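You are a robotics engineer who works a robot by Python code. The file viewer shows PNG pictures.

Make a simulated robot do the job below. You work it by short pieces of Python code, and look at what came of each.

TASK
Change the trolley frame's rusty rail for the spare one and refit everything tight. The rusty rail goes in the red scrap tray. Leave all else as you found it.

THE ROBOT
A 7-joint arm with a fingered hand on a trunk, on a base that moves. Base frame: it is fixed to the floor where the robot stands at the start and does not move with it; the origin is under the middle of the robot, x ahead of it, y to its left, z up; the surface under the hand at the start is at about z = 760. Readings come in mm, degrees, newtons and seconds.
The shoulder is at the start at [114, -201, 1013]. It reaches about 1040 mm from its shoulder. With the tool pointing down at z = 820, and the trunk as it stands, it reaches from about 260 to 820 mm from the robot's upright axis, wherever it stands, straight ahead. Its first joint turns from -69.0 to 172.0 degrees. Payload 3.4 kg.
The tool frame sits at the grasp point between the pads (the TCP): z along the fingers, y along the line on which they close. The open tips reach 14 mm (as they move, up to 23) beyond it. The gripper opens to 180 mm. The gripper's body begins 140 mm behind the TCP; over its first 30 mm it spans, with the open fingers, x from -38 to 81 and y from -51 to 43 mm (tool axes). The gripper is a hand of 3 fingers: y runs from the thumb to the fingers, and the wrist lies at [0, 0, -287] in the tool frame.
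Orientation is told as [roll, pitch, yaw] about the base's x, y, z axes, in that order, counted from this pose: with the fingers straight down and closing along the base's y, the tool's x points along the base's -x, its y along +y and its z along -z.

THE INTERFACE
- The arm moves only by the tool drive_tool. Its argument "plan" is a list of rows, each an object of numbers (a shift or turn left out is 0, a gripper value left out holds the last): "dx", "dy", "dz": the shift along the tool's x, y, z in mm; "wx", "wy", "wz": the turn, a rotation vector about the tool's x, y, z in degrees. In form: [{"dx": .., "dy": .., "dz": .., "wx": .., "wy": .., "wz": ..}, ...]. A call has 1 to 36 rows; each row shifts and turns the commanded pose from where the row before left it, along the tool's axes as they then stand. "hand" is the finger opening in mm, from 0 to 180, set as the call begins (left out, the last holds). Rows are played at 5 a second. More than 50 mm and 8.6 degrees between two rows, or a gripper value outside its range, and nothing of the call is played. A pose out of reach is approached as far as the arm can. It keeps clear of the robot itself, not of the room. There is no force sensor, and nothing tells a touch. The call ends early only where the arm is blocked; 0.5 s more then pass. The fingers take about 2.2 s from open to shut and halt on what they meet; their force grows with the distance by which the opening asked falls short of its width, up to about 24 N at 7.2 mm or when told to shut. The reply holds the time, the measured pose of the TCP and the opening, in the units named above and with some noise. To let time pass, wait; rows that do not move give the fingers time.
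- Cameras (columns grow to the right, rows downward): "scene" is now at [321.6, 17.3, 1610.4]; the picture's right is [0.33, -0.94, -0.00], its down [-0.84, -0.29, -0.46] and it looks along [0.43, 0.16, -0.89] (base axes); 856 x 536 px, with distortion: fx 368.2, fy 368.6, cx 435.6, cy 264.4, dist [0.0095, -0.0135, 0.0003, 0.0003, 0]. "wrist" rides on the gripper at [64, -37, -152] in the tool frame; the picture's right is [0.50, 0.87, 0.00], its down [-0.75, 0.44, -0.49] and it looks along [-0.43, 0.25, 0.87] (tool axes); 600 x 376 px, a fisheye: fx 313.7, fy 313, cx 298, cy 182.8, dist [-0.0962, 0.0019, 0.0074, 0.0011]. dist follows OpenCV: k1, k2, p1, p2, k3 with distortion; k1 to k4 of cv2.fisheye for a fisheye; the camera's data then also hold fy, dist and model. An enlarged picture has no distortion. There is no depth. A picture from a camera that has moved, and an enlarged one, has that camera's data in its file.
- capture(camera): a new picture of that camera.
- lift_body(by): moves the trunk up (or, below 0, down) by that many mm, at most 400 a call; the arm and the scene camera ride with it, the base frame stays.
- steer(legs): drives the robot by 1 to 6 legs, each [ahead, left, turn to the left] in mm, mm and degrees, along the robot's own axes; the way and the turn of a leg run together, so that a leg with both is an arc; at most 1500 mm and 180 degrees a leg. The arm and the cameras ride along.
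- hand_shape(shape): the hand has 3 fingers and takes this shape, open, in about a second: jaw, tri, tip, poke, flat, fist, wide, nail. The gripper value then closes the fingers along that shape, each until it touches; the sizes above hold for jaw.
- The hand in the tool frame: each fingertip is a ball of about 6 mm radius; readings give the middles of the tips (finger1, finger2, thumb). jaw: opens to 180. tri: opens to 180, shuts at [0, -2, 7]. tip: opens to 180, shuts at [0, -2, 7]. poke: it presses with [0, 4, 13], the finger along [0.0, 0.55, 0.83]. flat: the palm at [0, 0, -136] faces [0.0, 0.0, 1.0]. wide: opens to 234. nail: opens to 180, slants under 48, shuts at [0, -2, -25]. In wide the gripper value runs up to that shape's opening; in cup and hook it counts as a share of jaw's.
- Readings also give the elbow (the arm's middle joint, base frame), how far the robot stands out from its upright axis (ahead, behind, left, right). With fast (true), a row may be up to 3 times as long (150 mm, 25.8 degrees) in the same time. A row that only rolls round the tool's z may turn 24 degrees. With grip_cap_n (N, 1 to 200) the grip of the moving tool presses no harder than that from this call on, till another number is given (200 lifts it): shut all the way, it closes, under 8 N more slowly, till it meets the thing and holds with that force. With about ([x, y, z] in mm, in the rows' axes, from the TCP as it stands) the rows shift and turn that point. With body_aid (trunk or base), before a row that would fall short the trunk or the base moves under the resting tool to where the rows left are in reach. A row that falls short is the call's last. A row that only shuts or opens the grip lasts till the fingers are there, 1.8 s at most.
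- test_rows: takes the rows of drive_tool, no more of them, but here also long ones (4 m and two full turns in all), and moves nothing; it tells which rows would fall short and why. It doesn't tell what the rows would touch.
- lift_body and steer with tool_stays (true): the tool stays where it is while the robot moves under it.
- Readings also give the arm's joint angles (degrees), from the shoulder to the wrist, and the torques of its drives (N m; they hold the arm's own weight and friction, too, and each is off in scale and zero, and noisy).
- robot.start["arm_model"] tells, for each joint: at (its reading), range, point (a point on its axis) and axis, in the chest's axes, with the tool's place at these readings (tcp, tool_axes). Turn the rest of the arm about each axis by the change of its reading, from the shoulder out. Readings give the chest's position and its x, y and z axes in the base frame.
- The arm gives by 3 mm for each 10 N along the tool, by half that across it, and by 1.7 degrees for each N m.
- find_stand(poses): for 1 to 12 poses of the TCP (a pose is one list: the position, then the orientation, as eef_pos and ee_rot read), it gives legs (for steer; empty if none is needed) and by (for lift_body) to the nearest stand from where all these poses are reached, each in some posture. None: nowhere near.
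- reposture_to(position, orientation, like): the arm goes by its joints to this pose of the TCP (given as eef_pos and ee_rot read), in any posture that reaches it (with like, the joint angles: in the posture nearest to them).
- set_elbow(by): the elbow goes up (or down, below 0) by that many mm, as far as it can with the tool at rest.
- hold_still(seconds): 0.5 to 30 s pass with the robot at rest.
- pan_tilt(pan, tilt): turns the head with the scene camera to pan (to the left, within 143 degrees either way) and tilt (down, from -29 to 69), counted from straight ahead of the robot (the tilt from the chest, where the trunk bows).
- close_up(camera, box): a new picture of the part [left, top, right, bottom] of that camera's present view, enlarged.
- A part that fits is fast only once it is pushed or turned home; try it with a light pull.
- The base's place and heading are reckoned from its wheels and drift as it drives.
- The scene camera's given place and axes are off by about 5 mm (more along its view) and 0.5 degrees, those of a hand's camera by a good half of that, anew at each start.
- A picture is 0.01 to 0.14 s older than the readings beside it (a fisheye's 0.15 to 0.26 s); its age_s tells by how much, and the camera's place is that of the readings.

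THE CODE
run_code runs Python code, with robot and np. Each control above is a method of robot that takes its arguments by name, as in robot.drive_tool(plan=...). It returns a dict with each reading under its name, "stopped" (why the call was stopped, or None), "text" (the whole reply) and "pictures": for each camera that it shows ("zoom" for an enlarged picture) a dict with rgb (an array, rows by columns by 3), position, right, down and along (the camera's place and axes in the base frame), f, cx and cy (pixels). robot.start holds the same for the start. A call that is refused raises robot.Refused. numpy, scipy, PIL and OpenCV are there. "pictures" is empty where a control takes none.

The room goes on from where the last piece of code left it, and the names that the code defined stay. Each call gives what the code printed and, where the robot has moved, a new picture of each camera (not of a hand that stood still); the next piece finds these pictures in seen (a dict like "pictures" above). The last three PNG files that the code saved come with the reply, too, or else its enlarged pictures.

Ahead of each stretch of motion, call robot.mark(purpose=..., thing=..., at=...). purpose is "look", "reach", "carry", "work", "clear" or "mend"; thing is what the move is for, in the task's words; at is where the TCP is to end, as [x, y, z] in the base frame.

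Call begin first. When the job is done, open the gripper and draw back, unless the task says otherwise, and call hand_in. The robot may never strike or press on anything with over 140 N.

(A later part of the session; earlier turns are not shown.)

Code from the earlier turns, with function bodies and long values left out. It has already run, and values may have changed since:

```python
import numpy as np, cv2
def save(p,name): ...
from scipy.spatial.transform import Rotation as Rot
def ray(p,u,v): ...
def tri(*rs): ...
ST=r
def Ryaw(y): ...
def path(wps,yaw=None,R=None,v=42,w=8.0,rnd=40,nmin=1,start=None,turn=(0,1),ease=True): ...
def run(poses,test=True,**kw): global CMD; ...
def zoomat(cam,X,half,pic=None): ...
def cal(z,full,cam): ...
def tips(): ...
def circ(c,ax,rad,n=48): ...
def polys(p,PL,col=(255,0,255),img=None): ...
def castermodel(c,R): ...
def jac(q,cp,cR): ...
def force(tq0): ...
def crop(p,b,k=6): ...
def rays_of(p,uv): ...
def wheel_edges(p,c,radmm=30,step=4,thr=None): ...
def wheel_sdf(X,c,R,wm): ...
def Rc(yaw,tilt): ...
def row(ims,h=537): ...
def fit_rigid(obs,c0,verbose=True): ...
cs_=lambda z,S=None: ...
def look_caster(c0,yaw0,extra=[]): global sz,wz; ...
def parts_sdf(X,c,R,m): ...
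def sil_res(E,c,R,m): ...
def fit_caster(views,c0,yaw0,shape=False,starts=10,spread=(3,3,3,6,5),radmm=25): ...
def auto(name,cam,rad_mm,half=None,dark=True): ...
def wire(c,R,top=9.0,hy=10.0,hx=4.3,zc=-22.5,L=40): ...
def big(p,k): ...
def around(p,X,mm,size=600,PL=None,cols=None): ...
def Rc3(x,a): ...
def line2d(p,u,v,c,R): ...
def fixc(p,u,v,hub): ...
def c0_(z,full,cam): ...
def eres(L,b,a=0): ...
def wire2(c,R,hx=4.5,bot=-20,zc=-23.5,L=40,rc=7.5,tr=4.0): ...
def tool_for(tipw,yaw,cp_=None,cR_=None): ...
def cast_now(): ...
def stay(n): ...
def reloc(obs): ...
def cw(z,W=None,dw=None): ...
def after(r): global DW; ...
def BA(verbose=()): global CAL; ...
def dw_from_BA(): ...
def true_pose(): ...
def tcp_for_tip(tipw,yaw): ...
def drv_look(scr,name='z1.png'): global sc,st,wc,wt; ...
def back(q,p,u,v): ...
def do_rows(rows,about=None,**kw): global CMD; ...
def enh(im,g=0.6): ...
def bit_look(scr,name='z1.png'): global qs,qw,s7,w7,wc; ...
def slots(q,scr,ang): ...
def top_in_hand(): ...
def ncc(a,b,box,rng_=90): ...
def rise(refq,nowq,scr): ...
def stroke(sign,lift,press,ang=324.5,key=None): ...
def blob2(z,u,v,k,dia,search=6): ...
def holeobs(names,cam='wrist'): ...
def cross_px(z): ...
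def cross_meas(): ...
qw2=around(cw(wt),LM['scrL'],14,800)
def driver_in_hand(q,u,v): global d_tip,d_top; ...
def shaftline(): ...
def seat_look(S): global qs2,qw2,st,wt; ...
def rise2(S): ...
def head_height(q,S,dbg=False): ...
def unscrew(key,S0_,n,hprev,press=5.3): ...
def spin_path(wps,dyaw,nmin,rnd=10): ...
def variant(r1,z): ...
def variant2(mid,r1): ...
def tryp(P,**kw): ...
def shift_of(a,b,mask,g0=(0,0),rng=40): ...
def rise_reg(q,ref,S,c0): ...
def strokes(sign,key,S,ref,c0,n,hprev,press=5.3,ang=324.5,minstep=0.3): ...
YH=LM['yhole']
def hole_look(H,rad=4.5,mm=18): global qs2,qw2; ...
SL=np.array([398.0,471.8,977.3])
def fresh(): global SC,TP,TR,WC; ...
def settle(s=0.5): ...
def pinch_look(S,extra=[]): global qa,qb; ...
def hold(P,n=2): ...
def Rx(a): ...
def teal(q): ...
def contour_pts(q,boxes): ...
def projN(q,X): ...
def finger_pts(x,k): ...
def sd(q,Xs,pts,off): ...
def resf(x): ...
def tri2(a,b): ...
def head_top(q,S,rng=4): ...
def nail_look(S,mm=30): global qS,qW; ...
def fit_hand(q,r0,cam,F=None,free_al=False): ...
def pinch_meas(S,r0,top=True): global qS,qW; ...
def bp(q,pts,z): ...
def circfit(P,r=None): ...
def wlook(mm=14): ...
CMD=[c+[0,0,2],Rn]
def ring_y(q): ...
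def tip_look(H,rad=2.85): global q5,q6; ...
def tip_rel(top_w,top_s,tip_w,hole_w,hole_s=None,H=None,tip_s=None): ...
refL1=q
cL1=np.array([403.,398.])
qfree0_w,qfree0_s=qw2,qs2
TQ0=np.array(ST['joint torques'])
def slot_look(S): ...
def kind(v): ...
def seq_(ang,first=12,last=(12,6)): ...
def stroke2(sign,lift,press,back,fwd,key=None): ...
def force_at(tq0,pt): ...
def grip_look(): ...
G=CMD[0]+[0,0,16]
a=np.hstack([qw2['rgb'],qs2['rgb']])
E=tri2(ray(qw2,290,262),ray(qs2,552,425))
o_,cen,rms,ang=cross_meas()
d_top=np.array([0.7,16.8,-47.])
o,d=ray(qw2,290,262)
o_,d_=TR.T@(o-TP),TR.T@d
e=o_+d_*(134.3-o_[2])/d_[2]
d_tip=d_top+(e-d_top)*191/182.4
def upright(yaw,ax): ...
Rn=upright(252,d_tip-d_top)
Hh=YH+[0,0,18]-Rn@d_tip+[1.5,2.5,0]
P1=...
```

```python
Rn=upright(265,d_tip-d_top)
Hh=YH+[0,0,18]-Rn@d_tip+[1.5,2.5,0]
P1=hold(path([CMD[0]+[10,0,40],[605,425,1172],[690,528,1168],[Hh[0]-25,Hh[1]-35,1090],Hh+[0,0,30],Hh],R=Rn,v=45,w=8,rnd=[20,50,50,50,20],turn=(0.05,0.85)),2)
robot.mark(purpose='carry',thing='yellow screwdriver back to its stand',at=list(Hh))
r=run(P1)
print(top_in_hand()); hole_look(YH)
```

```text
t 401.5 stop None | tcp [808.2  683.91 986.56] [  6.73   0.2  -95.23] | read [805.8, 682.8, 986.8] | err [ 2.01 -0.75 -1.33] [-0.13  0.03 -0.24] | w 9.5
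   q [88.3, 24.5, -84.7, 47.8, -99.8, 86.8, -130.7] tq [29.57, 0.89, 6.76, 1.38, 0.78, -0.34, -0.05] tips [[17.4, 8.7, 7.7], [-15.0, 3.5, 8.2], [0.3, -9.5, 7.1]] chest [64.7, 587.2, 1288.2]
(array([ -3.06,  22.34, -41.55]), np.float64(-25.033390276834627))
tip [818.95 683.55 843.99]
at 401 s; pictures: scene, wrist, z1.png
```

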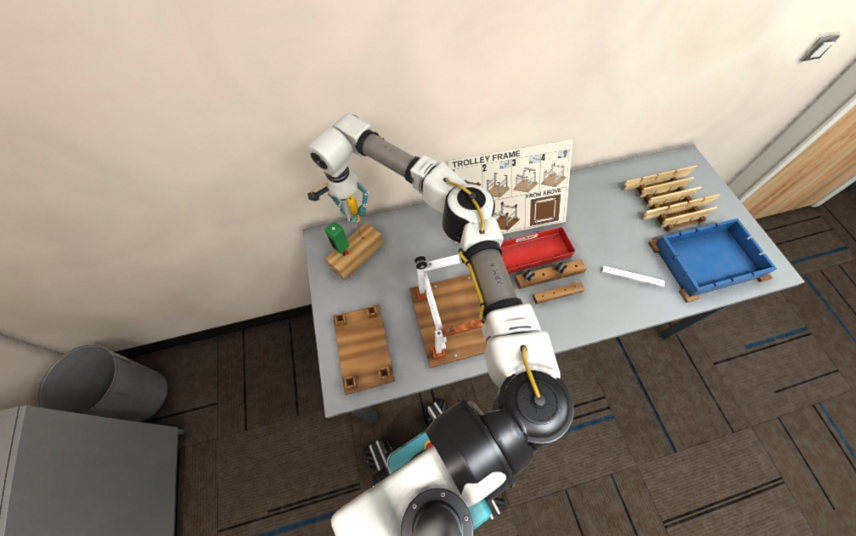

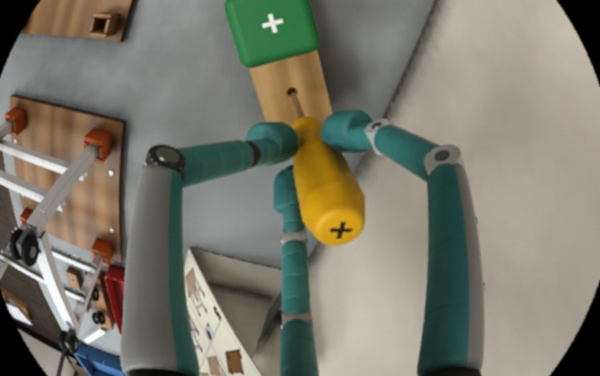

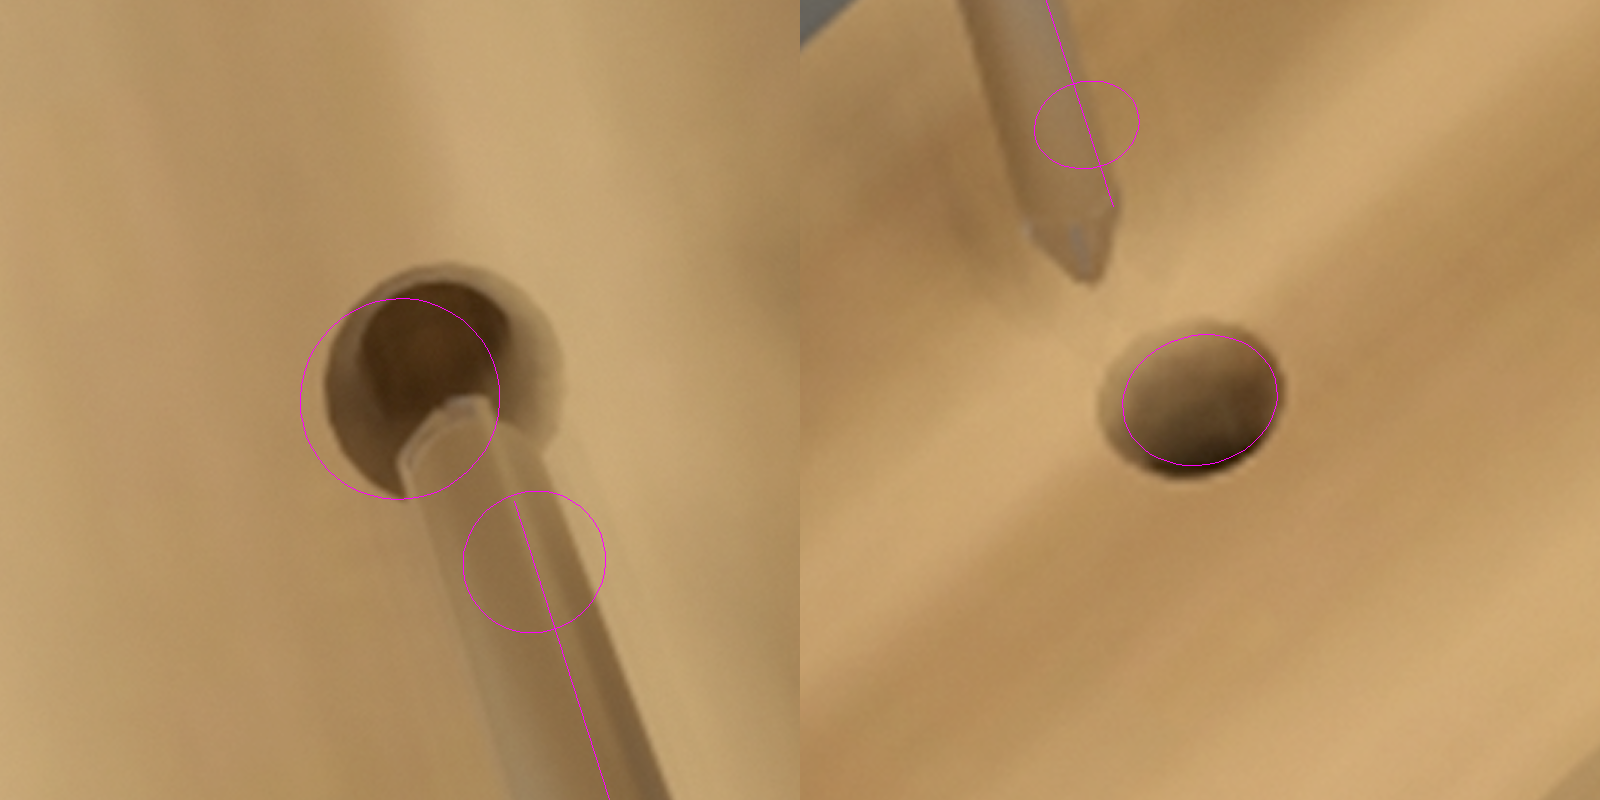

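```python
T=tri2(ray(qw2,453,425),ray(qs2,290,281)); H=tri2(ray(qw2,445,382),ray(qs2,392,400)); print(T,H,T[0]-H[0])
tip_t=TR.T@(T[0]-TP); print(tip_t)
d_top=np.array([-1,20,-45.]); o_,cen,rms,ang=cross_meas()
h=min(np.arange(95,120,.2),key=lambda h:abs(np.linalg.norm(o_+np.r_[cen,1]*h-tip_t)-191)); d_top=o_+np.r_[cen,1]*h; d_tip=tip_t; print(d_top, TR@(d_top-d_tip))
```

```text
(array([815.27, 685.36, 842.44]), [np.float64(0.31364844339917397), np.float64(0.3136484433993207)]) (array([817.91, 682.58, 824.12]), [np.float64(0.03353742142146332), np.float64(0.03353742142156566)]) [-2.64  2.78 18.32]
[  1.6  -10.02 143.94]
[ -1.32  20.74 -44.5 ] [  8.11  -4.33 190.73]
at 401 s; pictures: 1282_zoom.png
```

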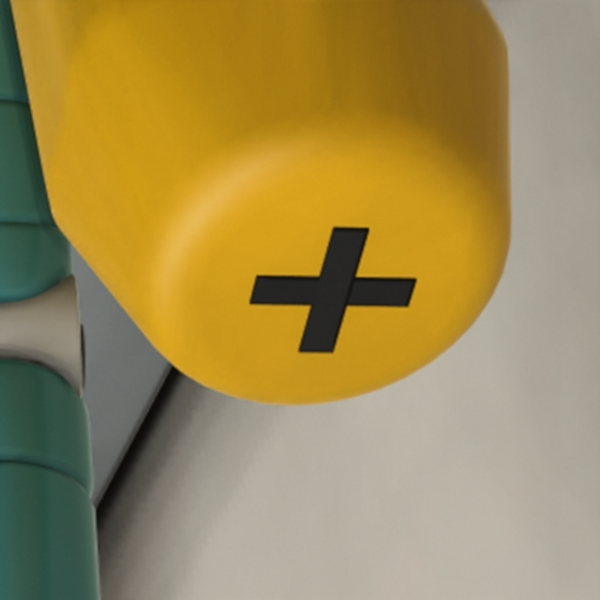

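```python
p=CMD[0].copy(); a=p+[2.6,-2.8,-9]; b=p+[2.6,-2.8,-28]; G=p+[2.6-5.0,-2.8+2.7,-82]
robot.mark(purpose='carry',thing='yellow screwdriver back to its stand',at=list(G))
TQ0=np.array(ST['joint torques'])
r=run(hold(path([a,b],v=9,rnd=4),0))
hole_look(YH); print(force(TQ0))
```

```text
t 403.5 stop None | tcp [809.59 679.11 958.56] [  6.81   0.17 -95.24] | read [807.5, 680.0, 958.9] | err [ 0.8  -2.74 -1.32] [-0.05  0.   -0.25] | w 9.5
   q [86.3, 24.7, -85.1, 47.4, -100.3, 84.5, -131.0] tq [29.92, 0.84, 6.72, 1.79, 0.87, -0.19, -0.05] tips [[17.4, 8.7, 7.7], [-15.0, 3.5, 8.2], [0.3, -9.5, 7.1]] chest [64.6, 587.0, 1288.2]
tip [816.86 680.49 814.45]
[-0.64 -0.16  0.48]
at 404 s; pictures: scene, wrist, z1.png
```

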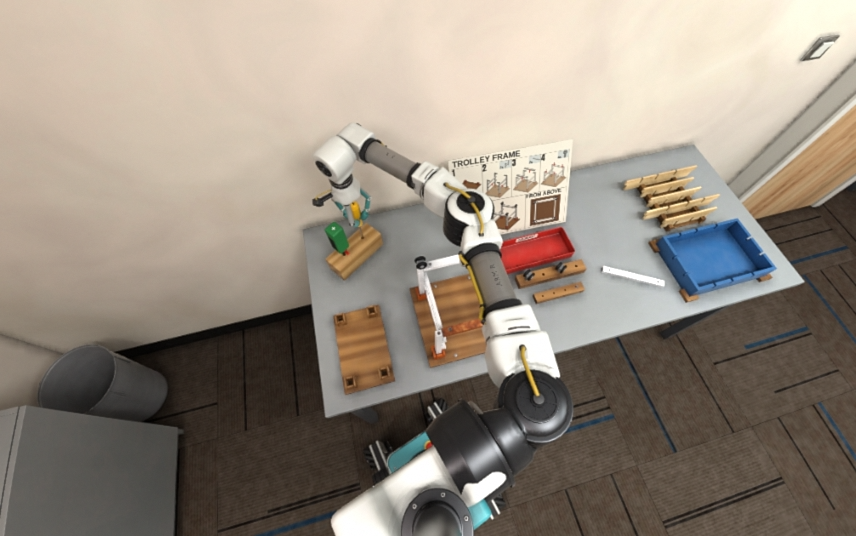

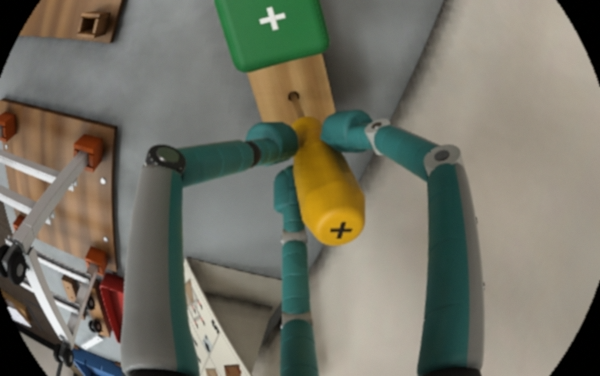

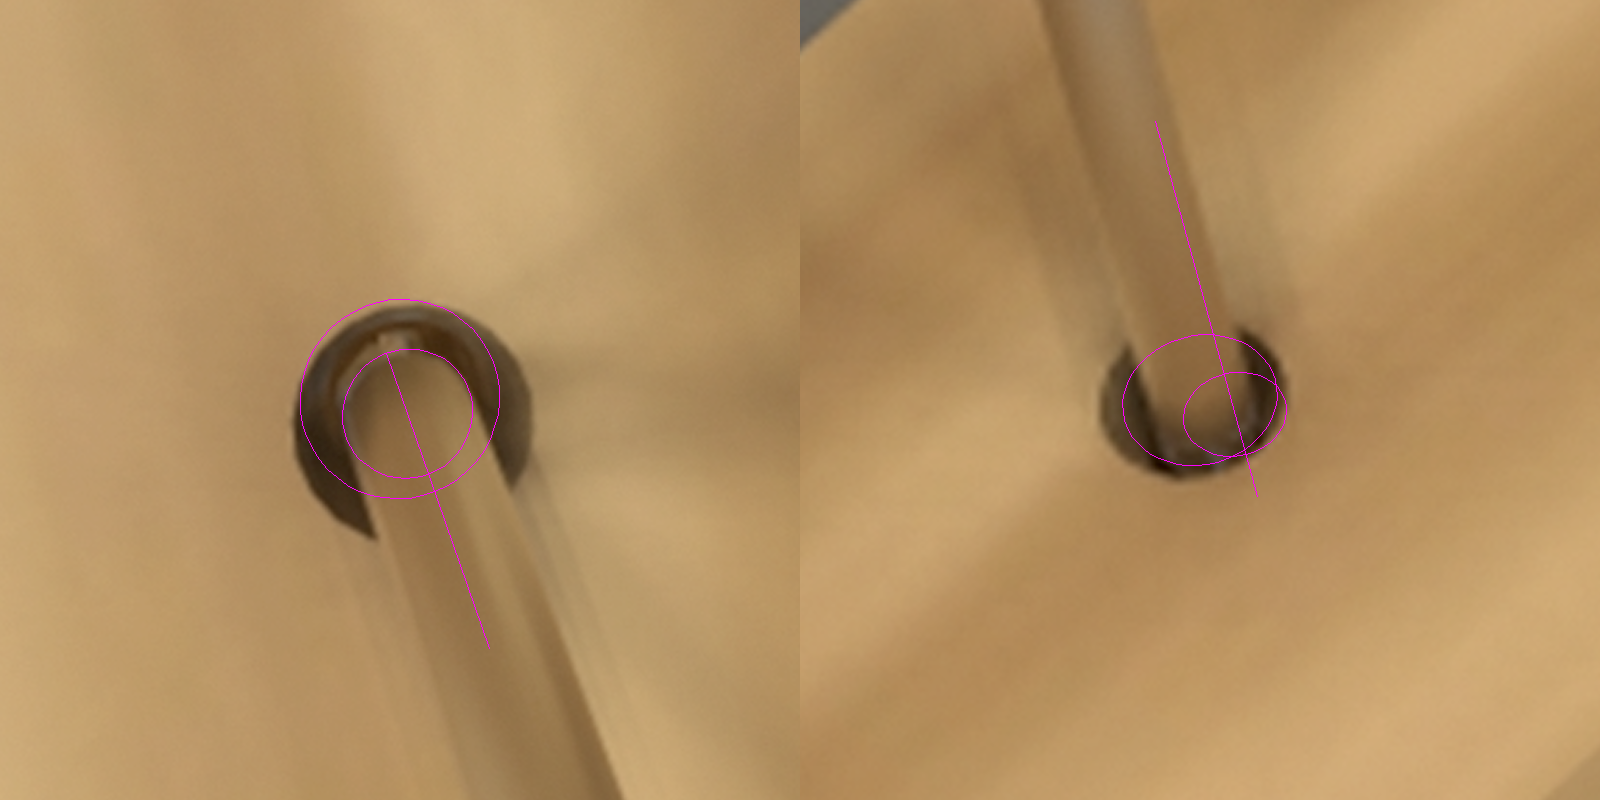

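```python
robot.mark(purpose='carry',thing='yellow screwdriver back to its stand',at=list(G))
r=run(hold(path([G],v=20),1))
print(force(TQ0)); d_top=np.array([-1,18,-45.]); t,_=top_in_hand(); print(t,TP+TR@t); grip_look()
```

```text
t 404.8 stop None | tcp [803.89 679.46 905.54] [  6.82   0.2  -95.26] | read [801.5, 679.6, 906.8] | err [ 0.11 -5.09 -0.34] [-0.04  0.03 -0.27] | w 9.5
   q [82.2, 24.4, -86.0, 47.1, -101.4, 80.2, -130.4] tq [29.27, 0.59, 6.51, 1.23, 0.8, -0.25, -0.14] tips [[17.4, 8.7, 7.7], [-15.0, 3.5, 8.2], [0.3, -9.5, 7.1]] chest [64.7, 587.1, 1288.2]
[-0.26 -0.11 -0.45]
[ -2.42  18.59 -43.93] [816.85 675.68 951.36]
at 405 s; pictures: scene, wrist, z1.png
```

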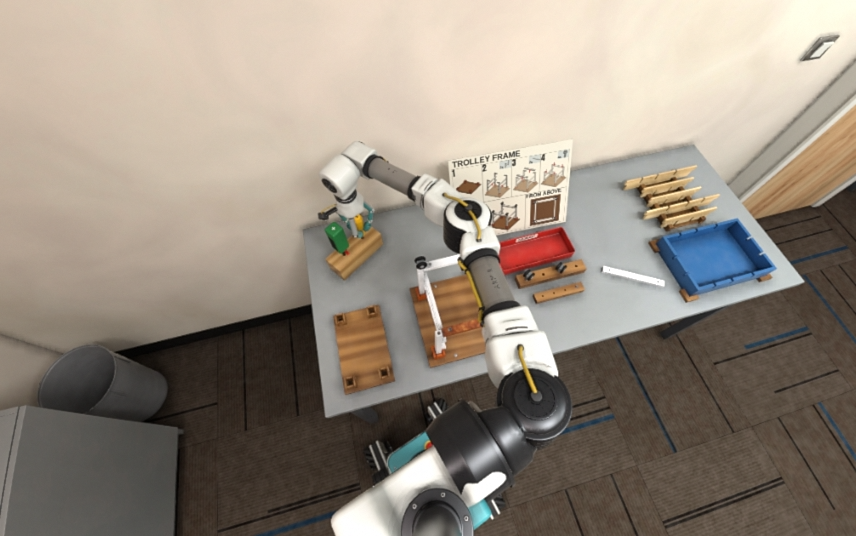

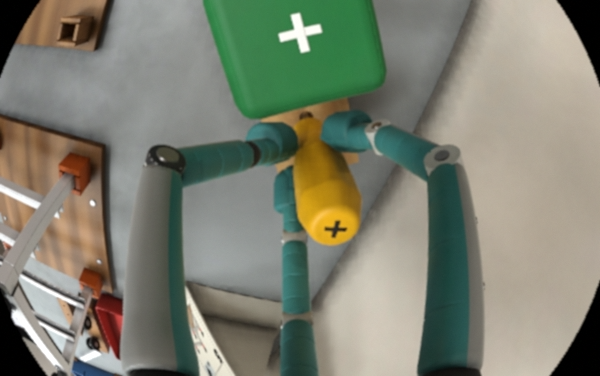

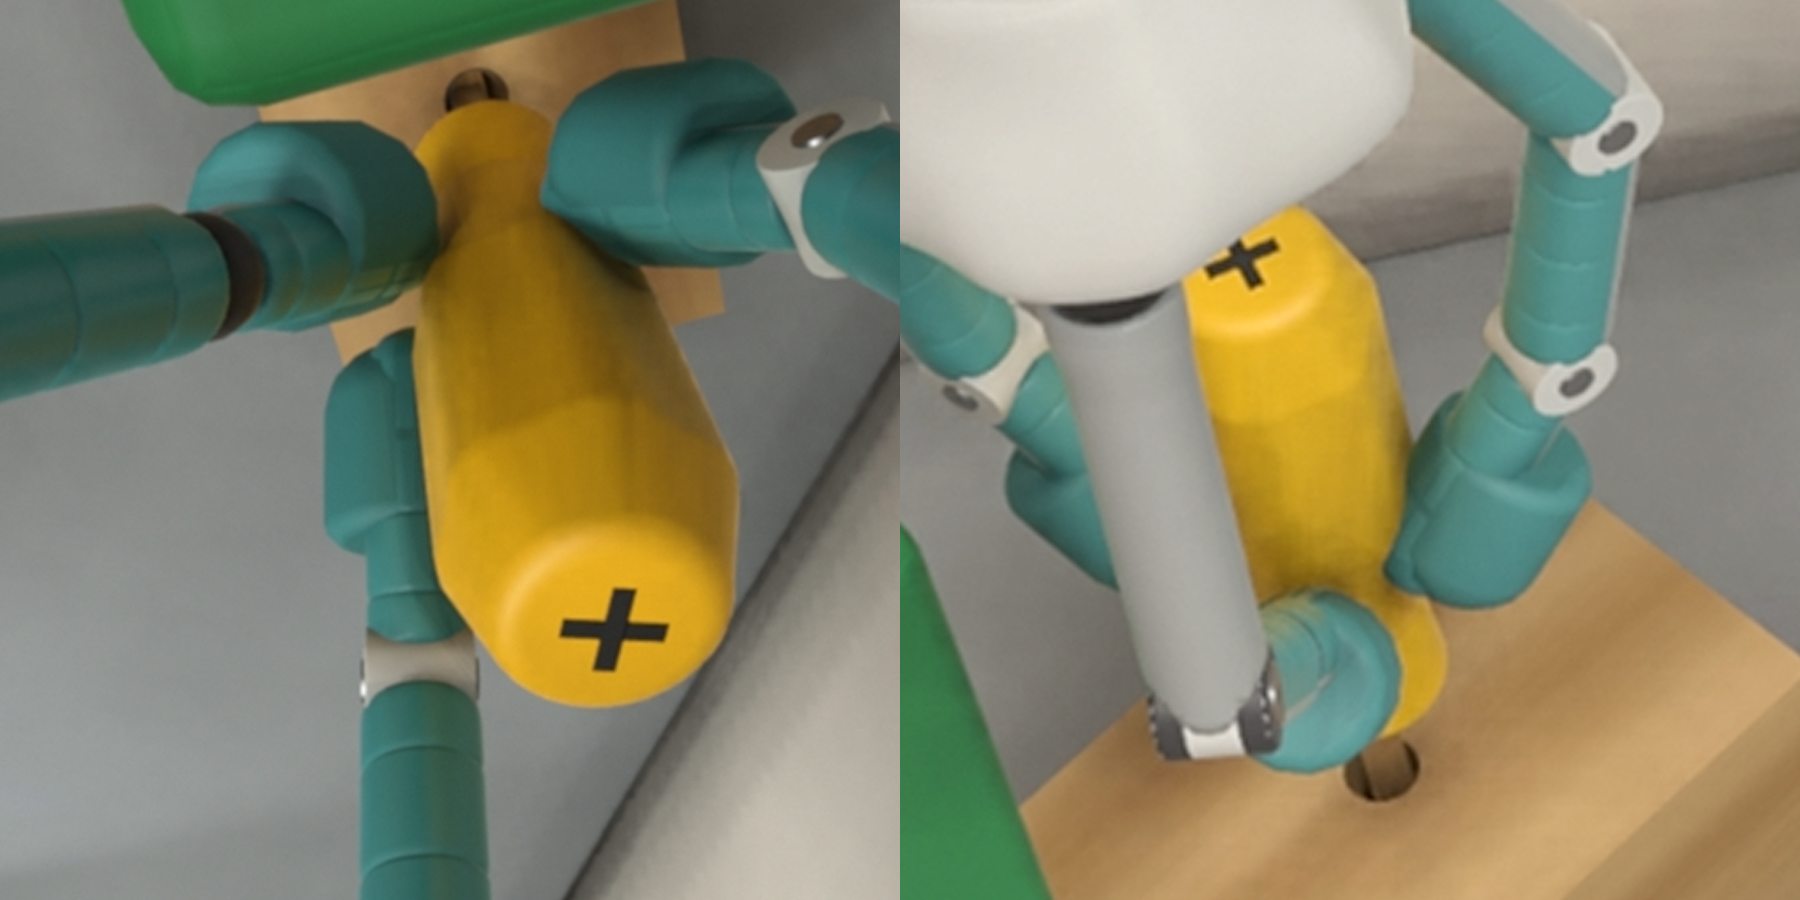

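```python
p=CMD[0].copy()
M=np.array([715,575,1075.])
robot.mark(purpose='clear',thing='yellow screwdriver',at=list(M))
r=robot.drive_tool(plan=[{}],hand=60)
r=run(path([p+[2,0,110],M],yaw=228,v=45,rnd=35,turn=(0.3,1)))
Yt=tri if False else None
X=np.array([817,681,940.]); q=around(cs_(zoomat('scene',X,24)),X,60,800); save(q['rgb'],'z2.png')
G=np.array([399.2,472.3,966.])
robot.mark(purpose='reach',thing='left screw',at=list(G))
r=robot.hand_shape(shape='nail')
P=hold(path([[600,430,1075],[440,465,1040],G+[0,0,22],G],yaw=177,v=45,rnd=[50,50,15],turn=(0,0.8)),2); print(len(P),tryp(P))
r=run(P,hand=15)
pinch_meas(SL,13.4)
```

```text
t 408.7 stop None | tcp [ 713.34  573.14 1075.37] [   0.05   -0.3  -132.36] | read [712.4, 572.9, 1075.4] | err [-1.66 -1.86  0.37] [ 0.05 -0.3  -0.36] | w 59.1
   q [93.3, 44.2, -81.9, 74.3, -91.4, 100.1, -86.8] tq [25.56, -0.22, 7.89, 0.52, 0.8, -0.07, -0.04] tips [[30.9, 17.9, 8.3], [-31.8, 18.6, 7.9], [0.3, -35.6, 7.2]] chest [62.9, 587.1, 1289.0]
14 every row is in reach
fingertips at the last pose, as now bent (base frame): [[477.0, 418.0, 960.0], [311.0, 428.0, 960.0], [402.0, 567.0, 959.0]]
t 413.1 stop None | tcp [395.71 470.86 965.51] [  0.08  -0.15 176.92] | read [395.6, 470.6, 966.7] | err [-3.49 -1.44 -0.49] [ 0.08 -0.15 -0.08] | w 14.7
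   q [79.7, 73.9, -84.6, 139.2, -96.1, 89.1, -0.8] tq [12.59, 2.24, 5.95, 1.19, 0.82, -0.16, -0.13] tips [[12.0, 6.8, -24.4], [-11.9, 7.0, -25.5], [-0.2, -14.4, -23.4]] chest [61.0, 585.6, 1290.6]
fit [ 0.01 -2.67 13.6  73.07] [-1.79  0.14 14.07 72.99] | balls [397.01 471.96 987.99] 0.45 | top [398.64 471.14 976.26] 0.36 | balls-top [-1.63  0.81 11.74]
at 413 s; pictures: scene, wrist, z2.png, z1.png
```

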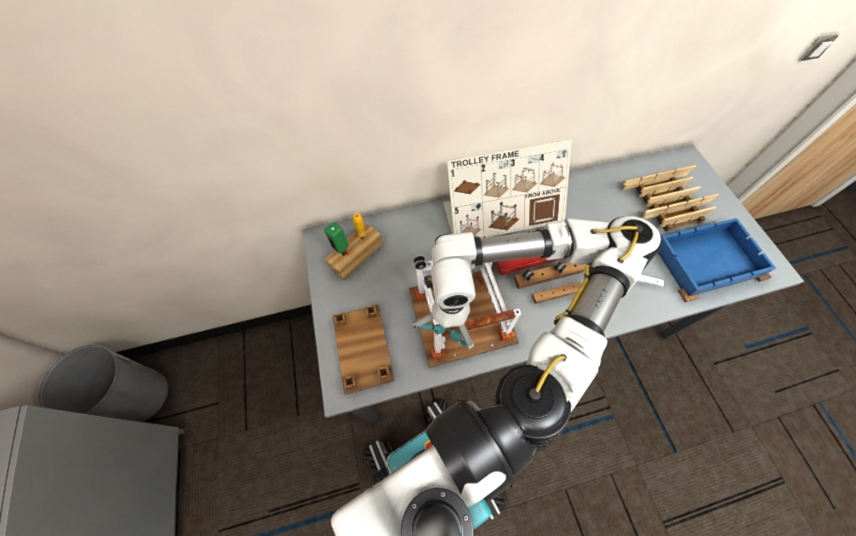

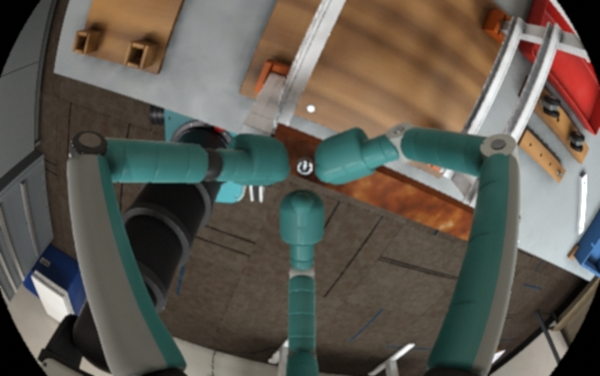

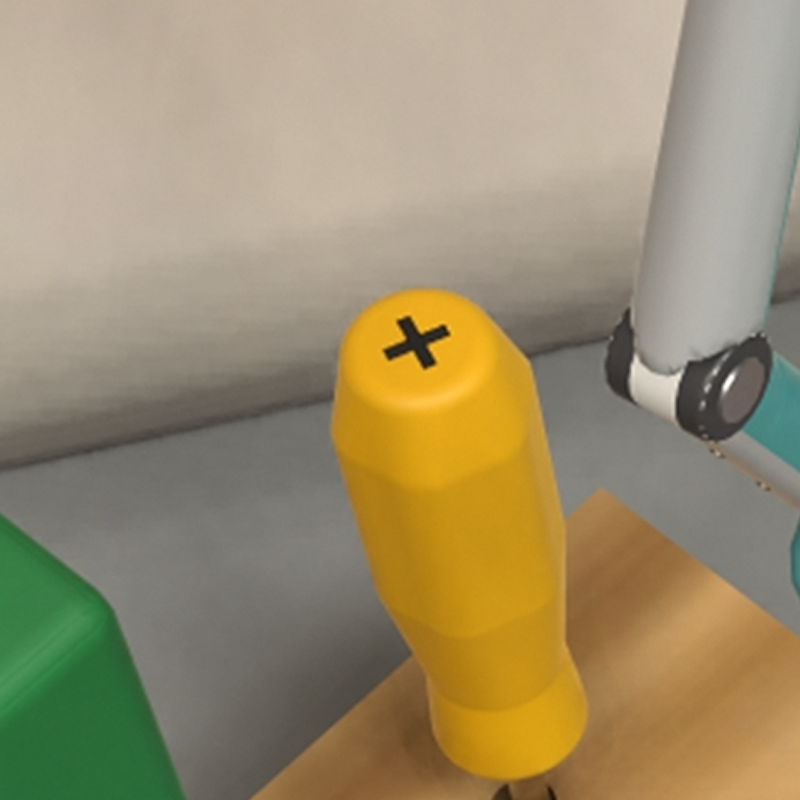

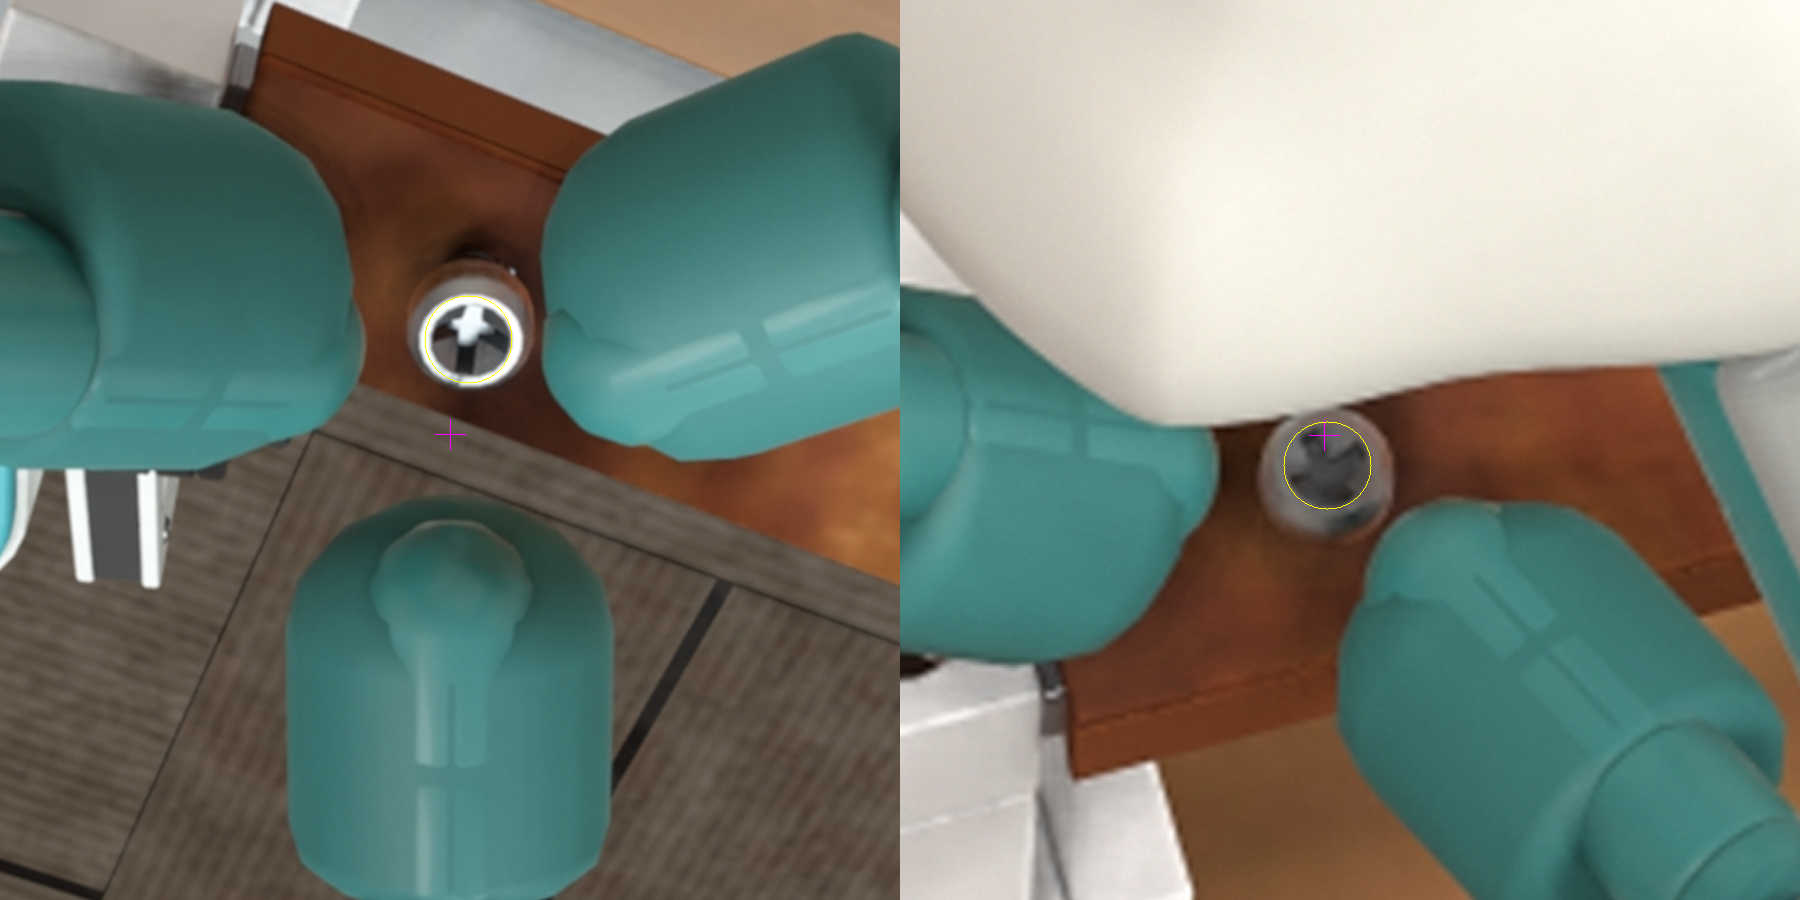

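```python
TQ0=np.array(ST['joint torques'])
G=np.array([CMD[0][0]+0.8,CMD[0][1]-0.9,951.6])
robot.mark(purpose='reach',thing='left screw',at=list(G))
r=run(hold(path([G+[0,0,7],G],v=5,rnd=2),2))
pinch_meas(SL,13.4); print(force(TQ0))
```

```text
t 414.8 stop None | tcp [399.29 471.96 953.97] [ -0.08  -0.28 176.94] | read [398.3, 471.7, 953.4] | err [-0.71  0.56  2.37] [-0.08 -0.28 -0.06] | w 15.3
   q [80.3, 74.0, -88.0, 138.6, -98.1, 87.0, -1.3] tq [11.54, 3.37, 4.8, 1.32, 0.5, 0.01, -0.13] tips [[12.0, 6.8, -24.4], [-11.9, 7.0, -25.5], [-0.4, -13.8, -24.9]] chest [61.9, 584.8, 1290.8]
fit [ 0.11 -2.47 13.64 72.97] [ 0.15  2.04 13.69 72.99] | balls [399.15 471.66 973.69] 0.03 | top [398.91 471.32 975.41] 0.02 | balls-top [ 0.24  0.34 -1.72]
[-0.02 -0.67 -4.22]
at 415 s; pictures: scene, wrist, z1.png
```

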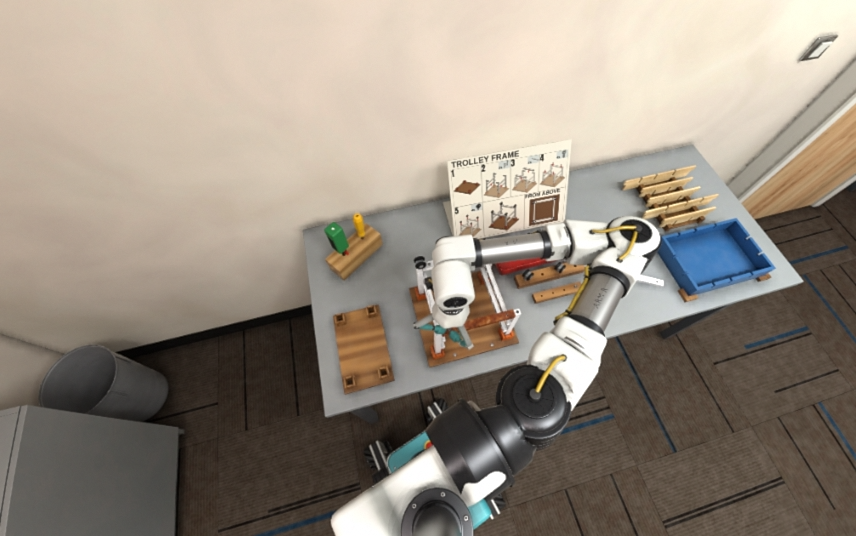

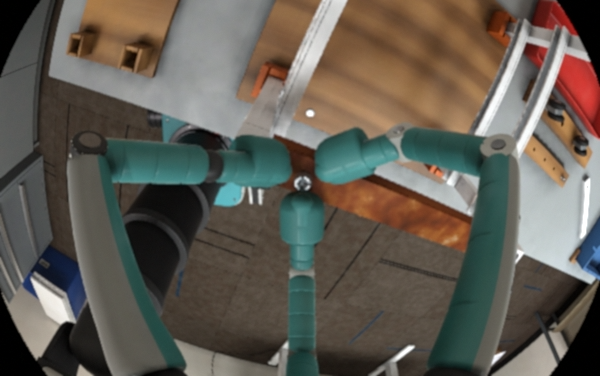

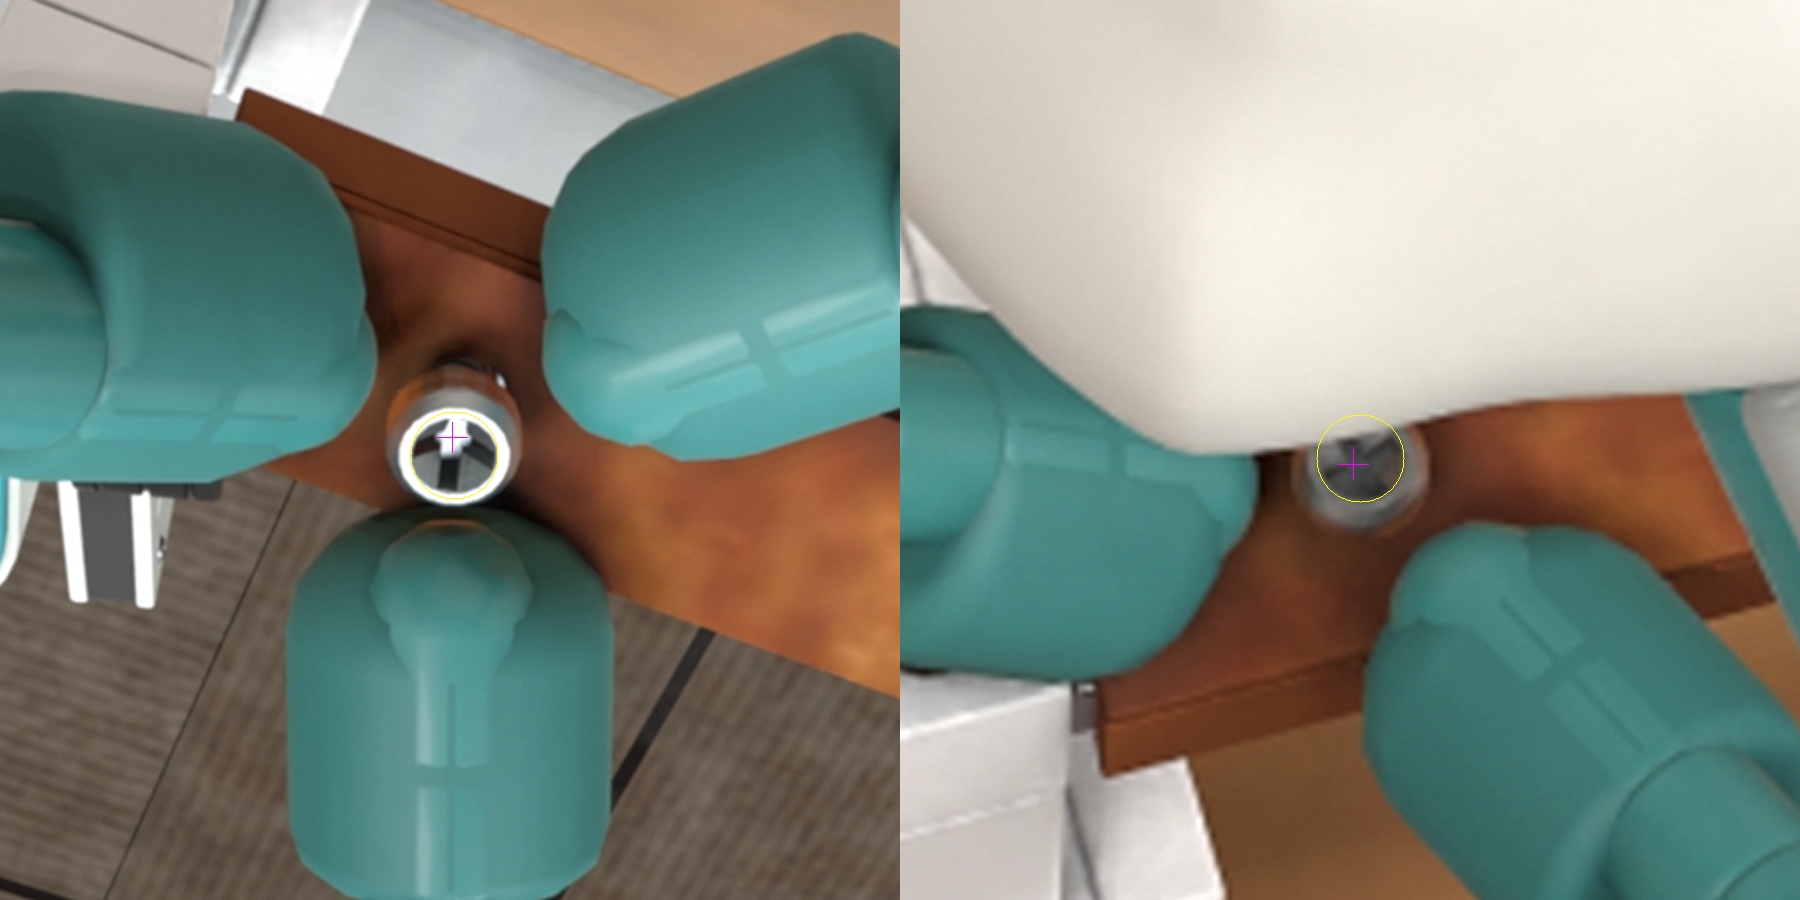

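```python
robot.mark(purpose='reach',thing='left screw',at=list(CMD[0]))
r=robot.drive_tool(plan=[{}]*3,hand=0,grip_cap_n=2); after(r)
r=robot.hold_still(seconds=0.6); after(r)
qa=wlook(); print(ring_y(qa))
save(qa['rgb'],'z1.png')
```

```text
t 416.0 stop None | tcp [399.84 470.84 952.97] [  0.06  -0.21 176.9 ] | read [397.8, 470.6, 952.4] | err [-0.16 -0.56  1.37] [ 0.06 -0.21 -0.1 ] | w 7.9
   q [80.2, 74.0, -88.0, 138.5, -98.1, 87.0, -1.3] tq [11.77, 2.95, 5.53, 1.58, 0.61, 0.03, -0.04] tips [[7.8, 5.3, -25.4], [-8.2, 4.8, -25.5], [-0.3, -9.2, -25.8]] chest [61.9, 584.9, 1290.8]
t 416.6 stop None | tcp [399.86 470.8  952.97] [  0.07  -0.2  176.9 ] | read [397.8, 470.6, 952.4] | err [-0.14 -0.6   1.37] [ 0.07 -0.2  -0.1 ] | w 7.9
   q [80.2, 74.0, -88.0, 138.5, -98.1, 87.0, -1.3] tq [11.92, 2.32, 5.41, 1.48, 0.58, 0.02, -0.07] tips [[7.8, 5.3, -25.4], [-8.2, 4.8, -25.5], [-0.3, -9.2, -25.8]] chest [62.0, 584.9, 1290.8]
(np.float64(269.0), np.float64(320.5), 2197)
at 417 s; pictures: scene, wrist, z1.png
```

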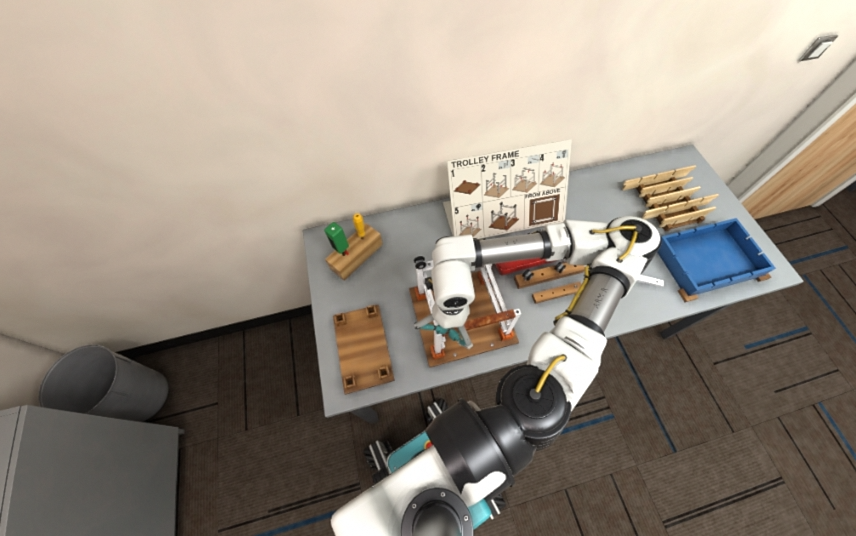

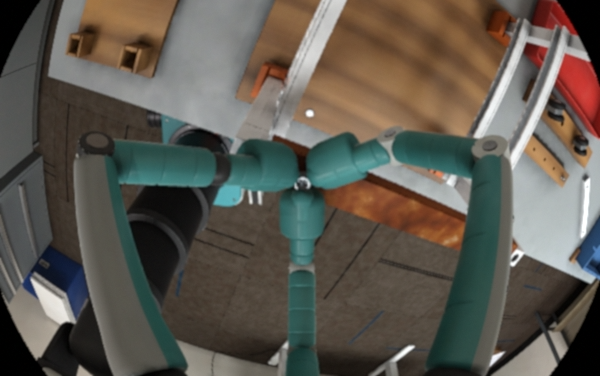

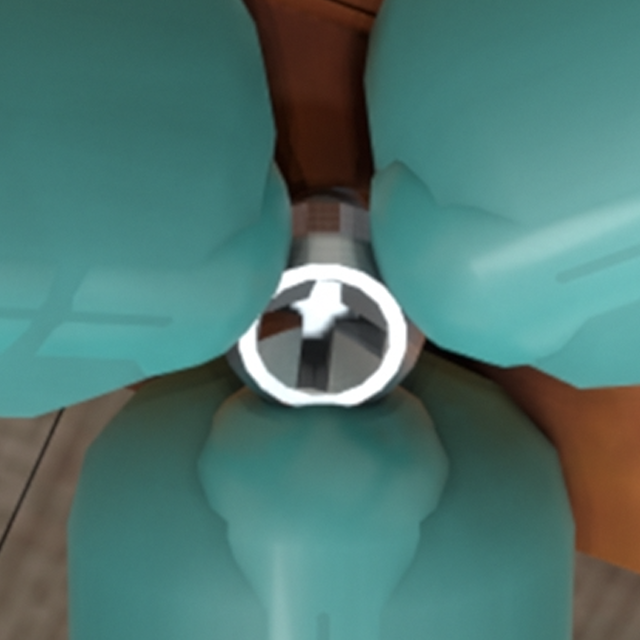

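```python
G=CMD[0]+[0,0,6]
robot.mark(purpose='work',thing='left screw',at=list(G))
r=run(hold(path([G],yaw=189,v=1.6,ease=False),2))
qb=wlook(); print(ring_y(qb)); save(np.hstack([qa['rgb'],qb['rgb']]),'z1.png')
```

```text
t 418.2 stop None | tcp [399.11 470.82 957.2 ] [   0.01   -0.35 -171.18] | read [397.6, 470.5, 959.1] | err [-0.89 -0.58 -0.4 ] [ 0.01 -0.35 -0.18] | w 6.0
   q [80.6, 74.0, -87.3, 138.6, -97.2, 87.6, -13.2] tq [12.7, 2.44, 5.96, 1.43, 0.77, -0.33, -0.04] tips [[7.0, 3.9, -25.6], [-8.1, 4.7, -25.0], [0.0, -7.8, -24.2]] chest [62.2, 584.5, 1290.8]
(np.float64(201.0), np.float64(323.3), 747)
at 418 s; pictures: scene, wrist, z1.png
```

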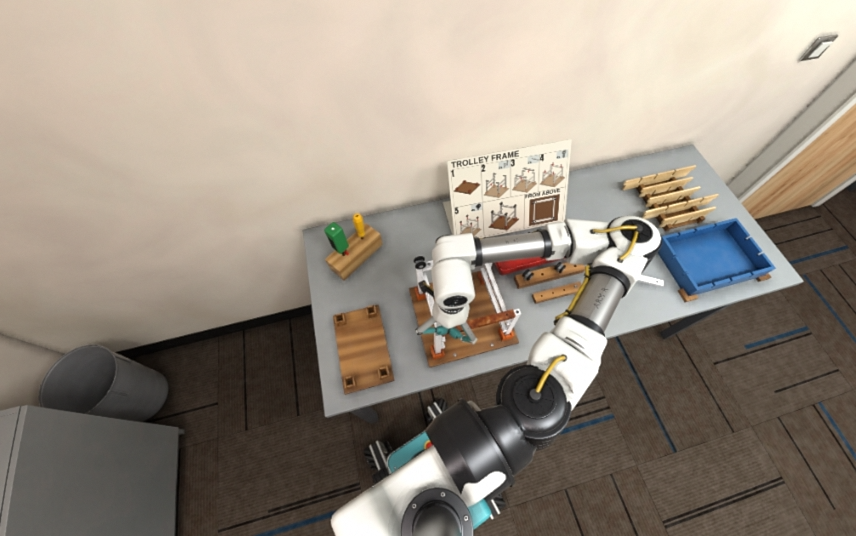

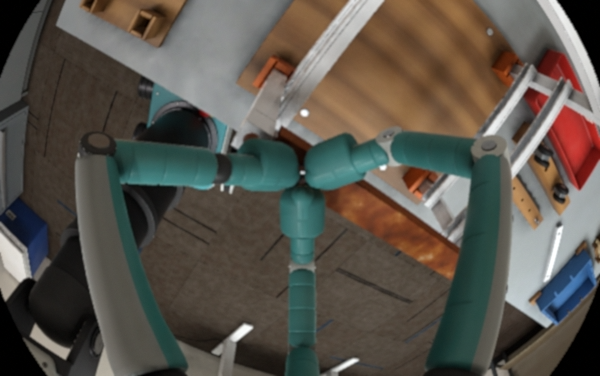

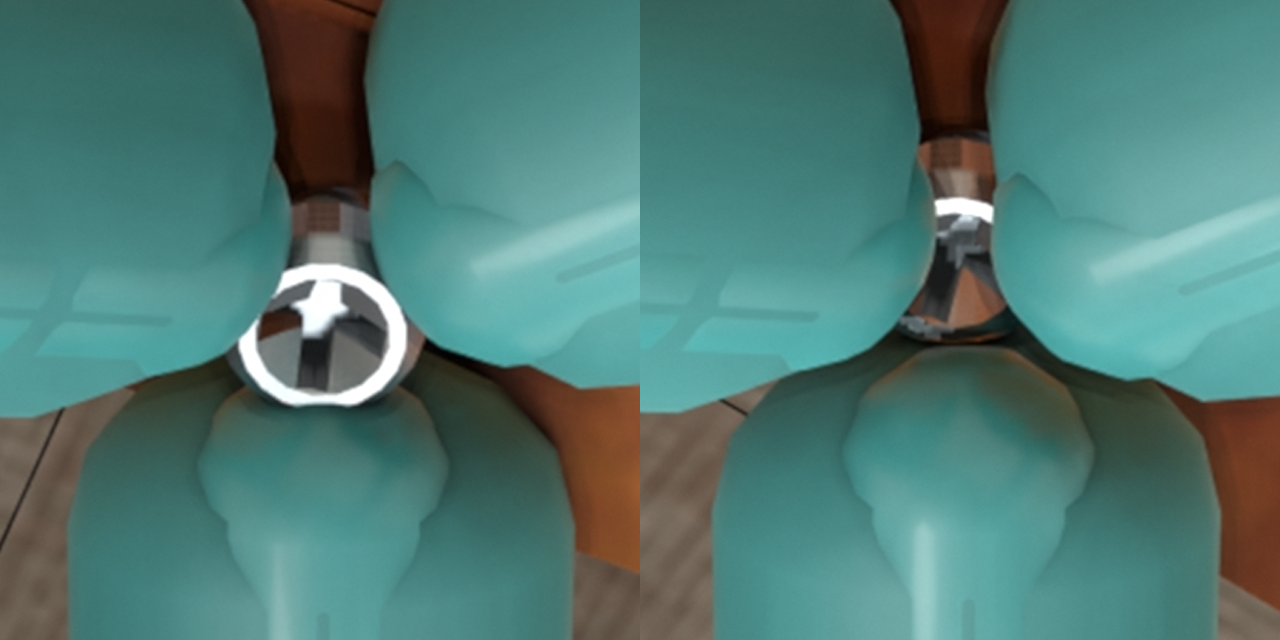

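```python
p=CMD[0].copy(); M=np.array([470,450,1070.])
robot.mark(purpose='mend',thing='left screw',at=list(M))
r=run(path([p+[0,0,60],M],yaw=170,v=45,rnd=30,turn=(0.3,1)),hand=22,grip_cap_n=200)
qe=rise2(SL); print(rise_reg(qe,qfree0_s,SL,cL1),rise_reg(qe,refL1,SL,cL1))
save(np.hstack([qfree0_s['rgb'],qe['rgb']]),'z1.png')
```

```text
t 420.1 stop None | tcp [ 467.09  449.19 1072.66] [ -0.01  -0.42 169.81] | read [467.7, 449.3, 1072.3] | err [-2.91 -0.81  2.66] [-0.01 -0.42 -0.19] | w 21.3
   q [90.1, 76.2, -77.0, 127.2, -82.6, 100.1, -7.3] tq [13.89, 1.09, 7.12, -0.2, 0.79, -0.23, -0.05] tips [[15.1, 8.9, -24.7], [-15.2, 8.7, -25.2], [-0.6, -16.4, -24.7]] chest [61.1, 584.0, 1291.1]
(-0.18, -0.12, array([ 8.8, -3.7])) (0.35, 0.05, array([ 0.9, -8.3]))
at 420 s; pictures: scene, wrist, z1.png
```

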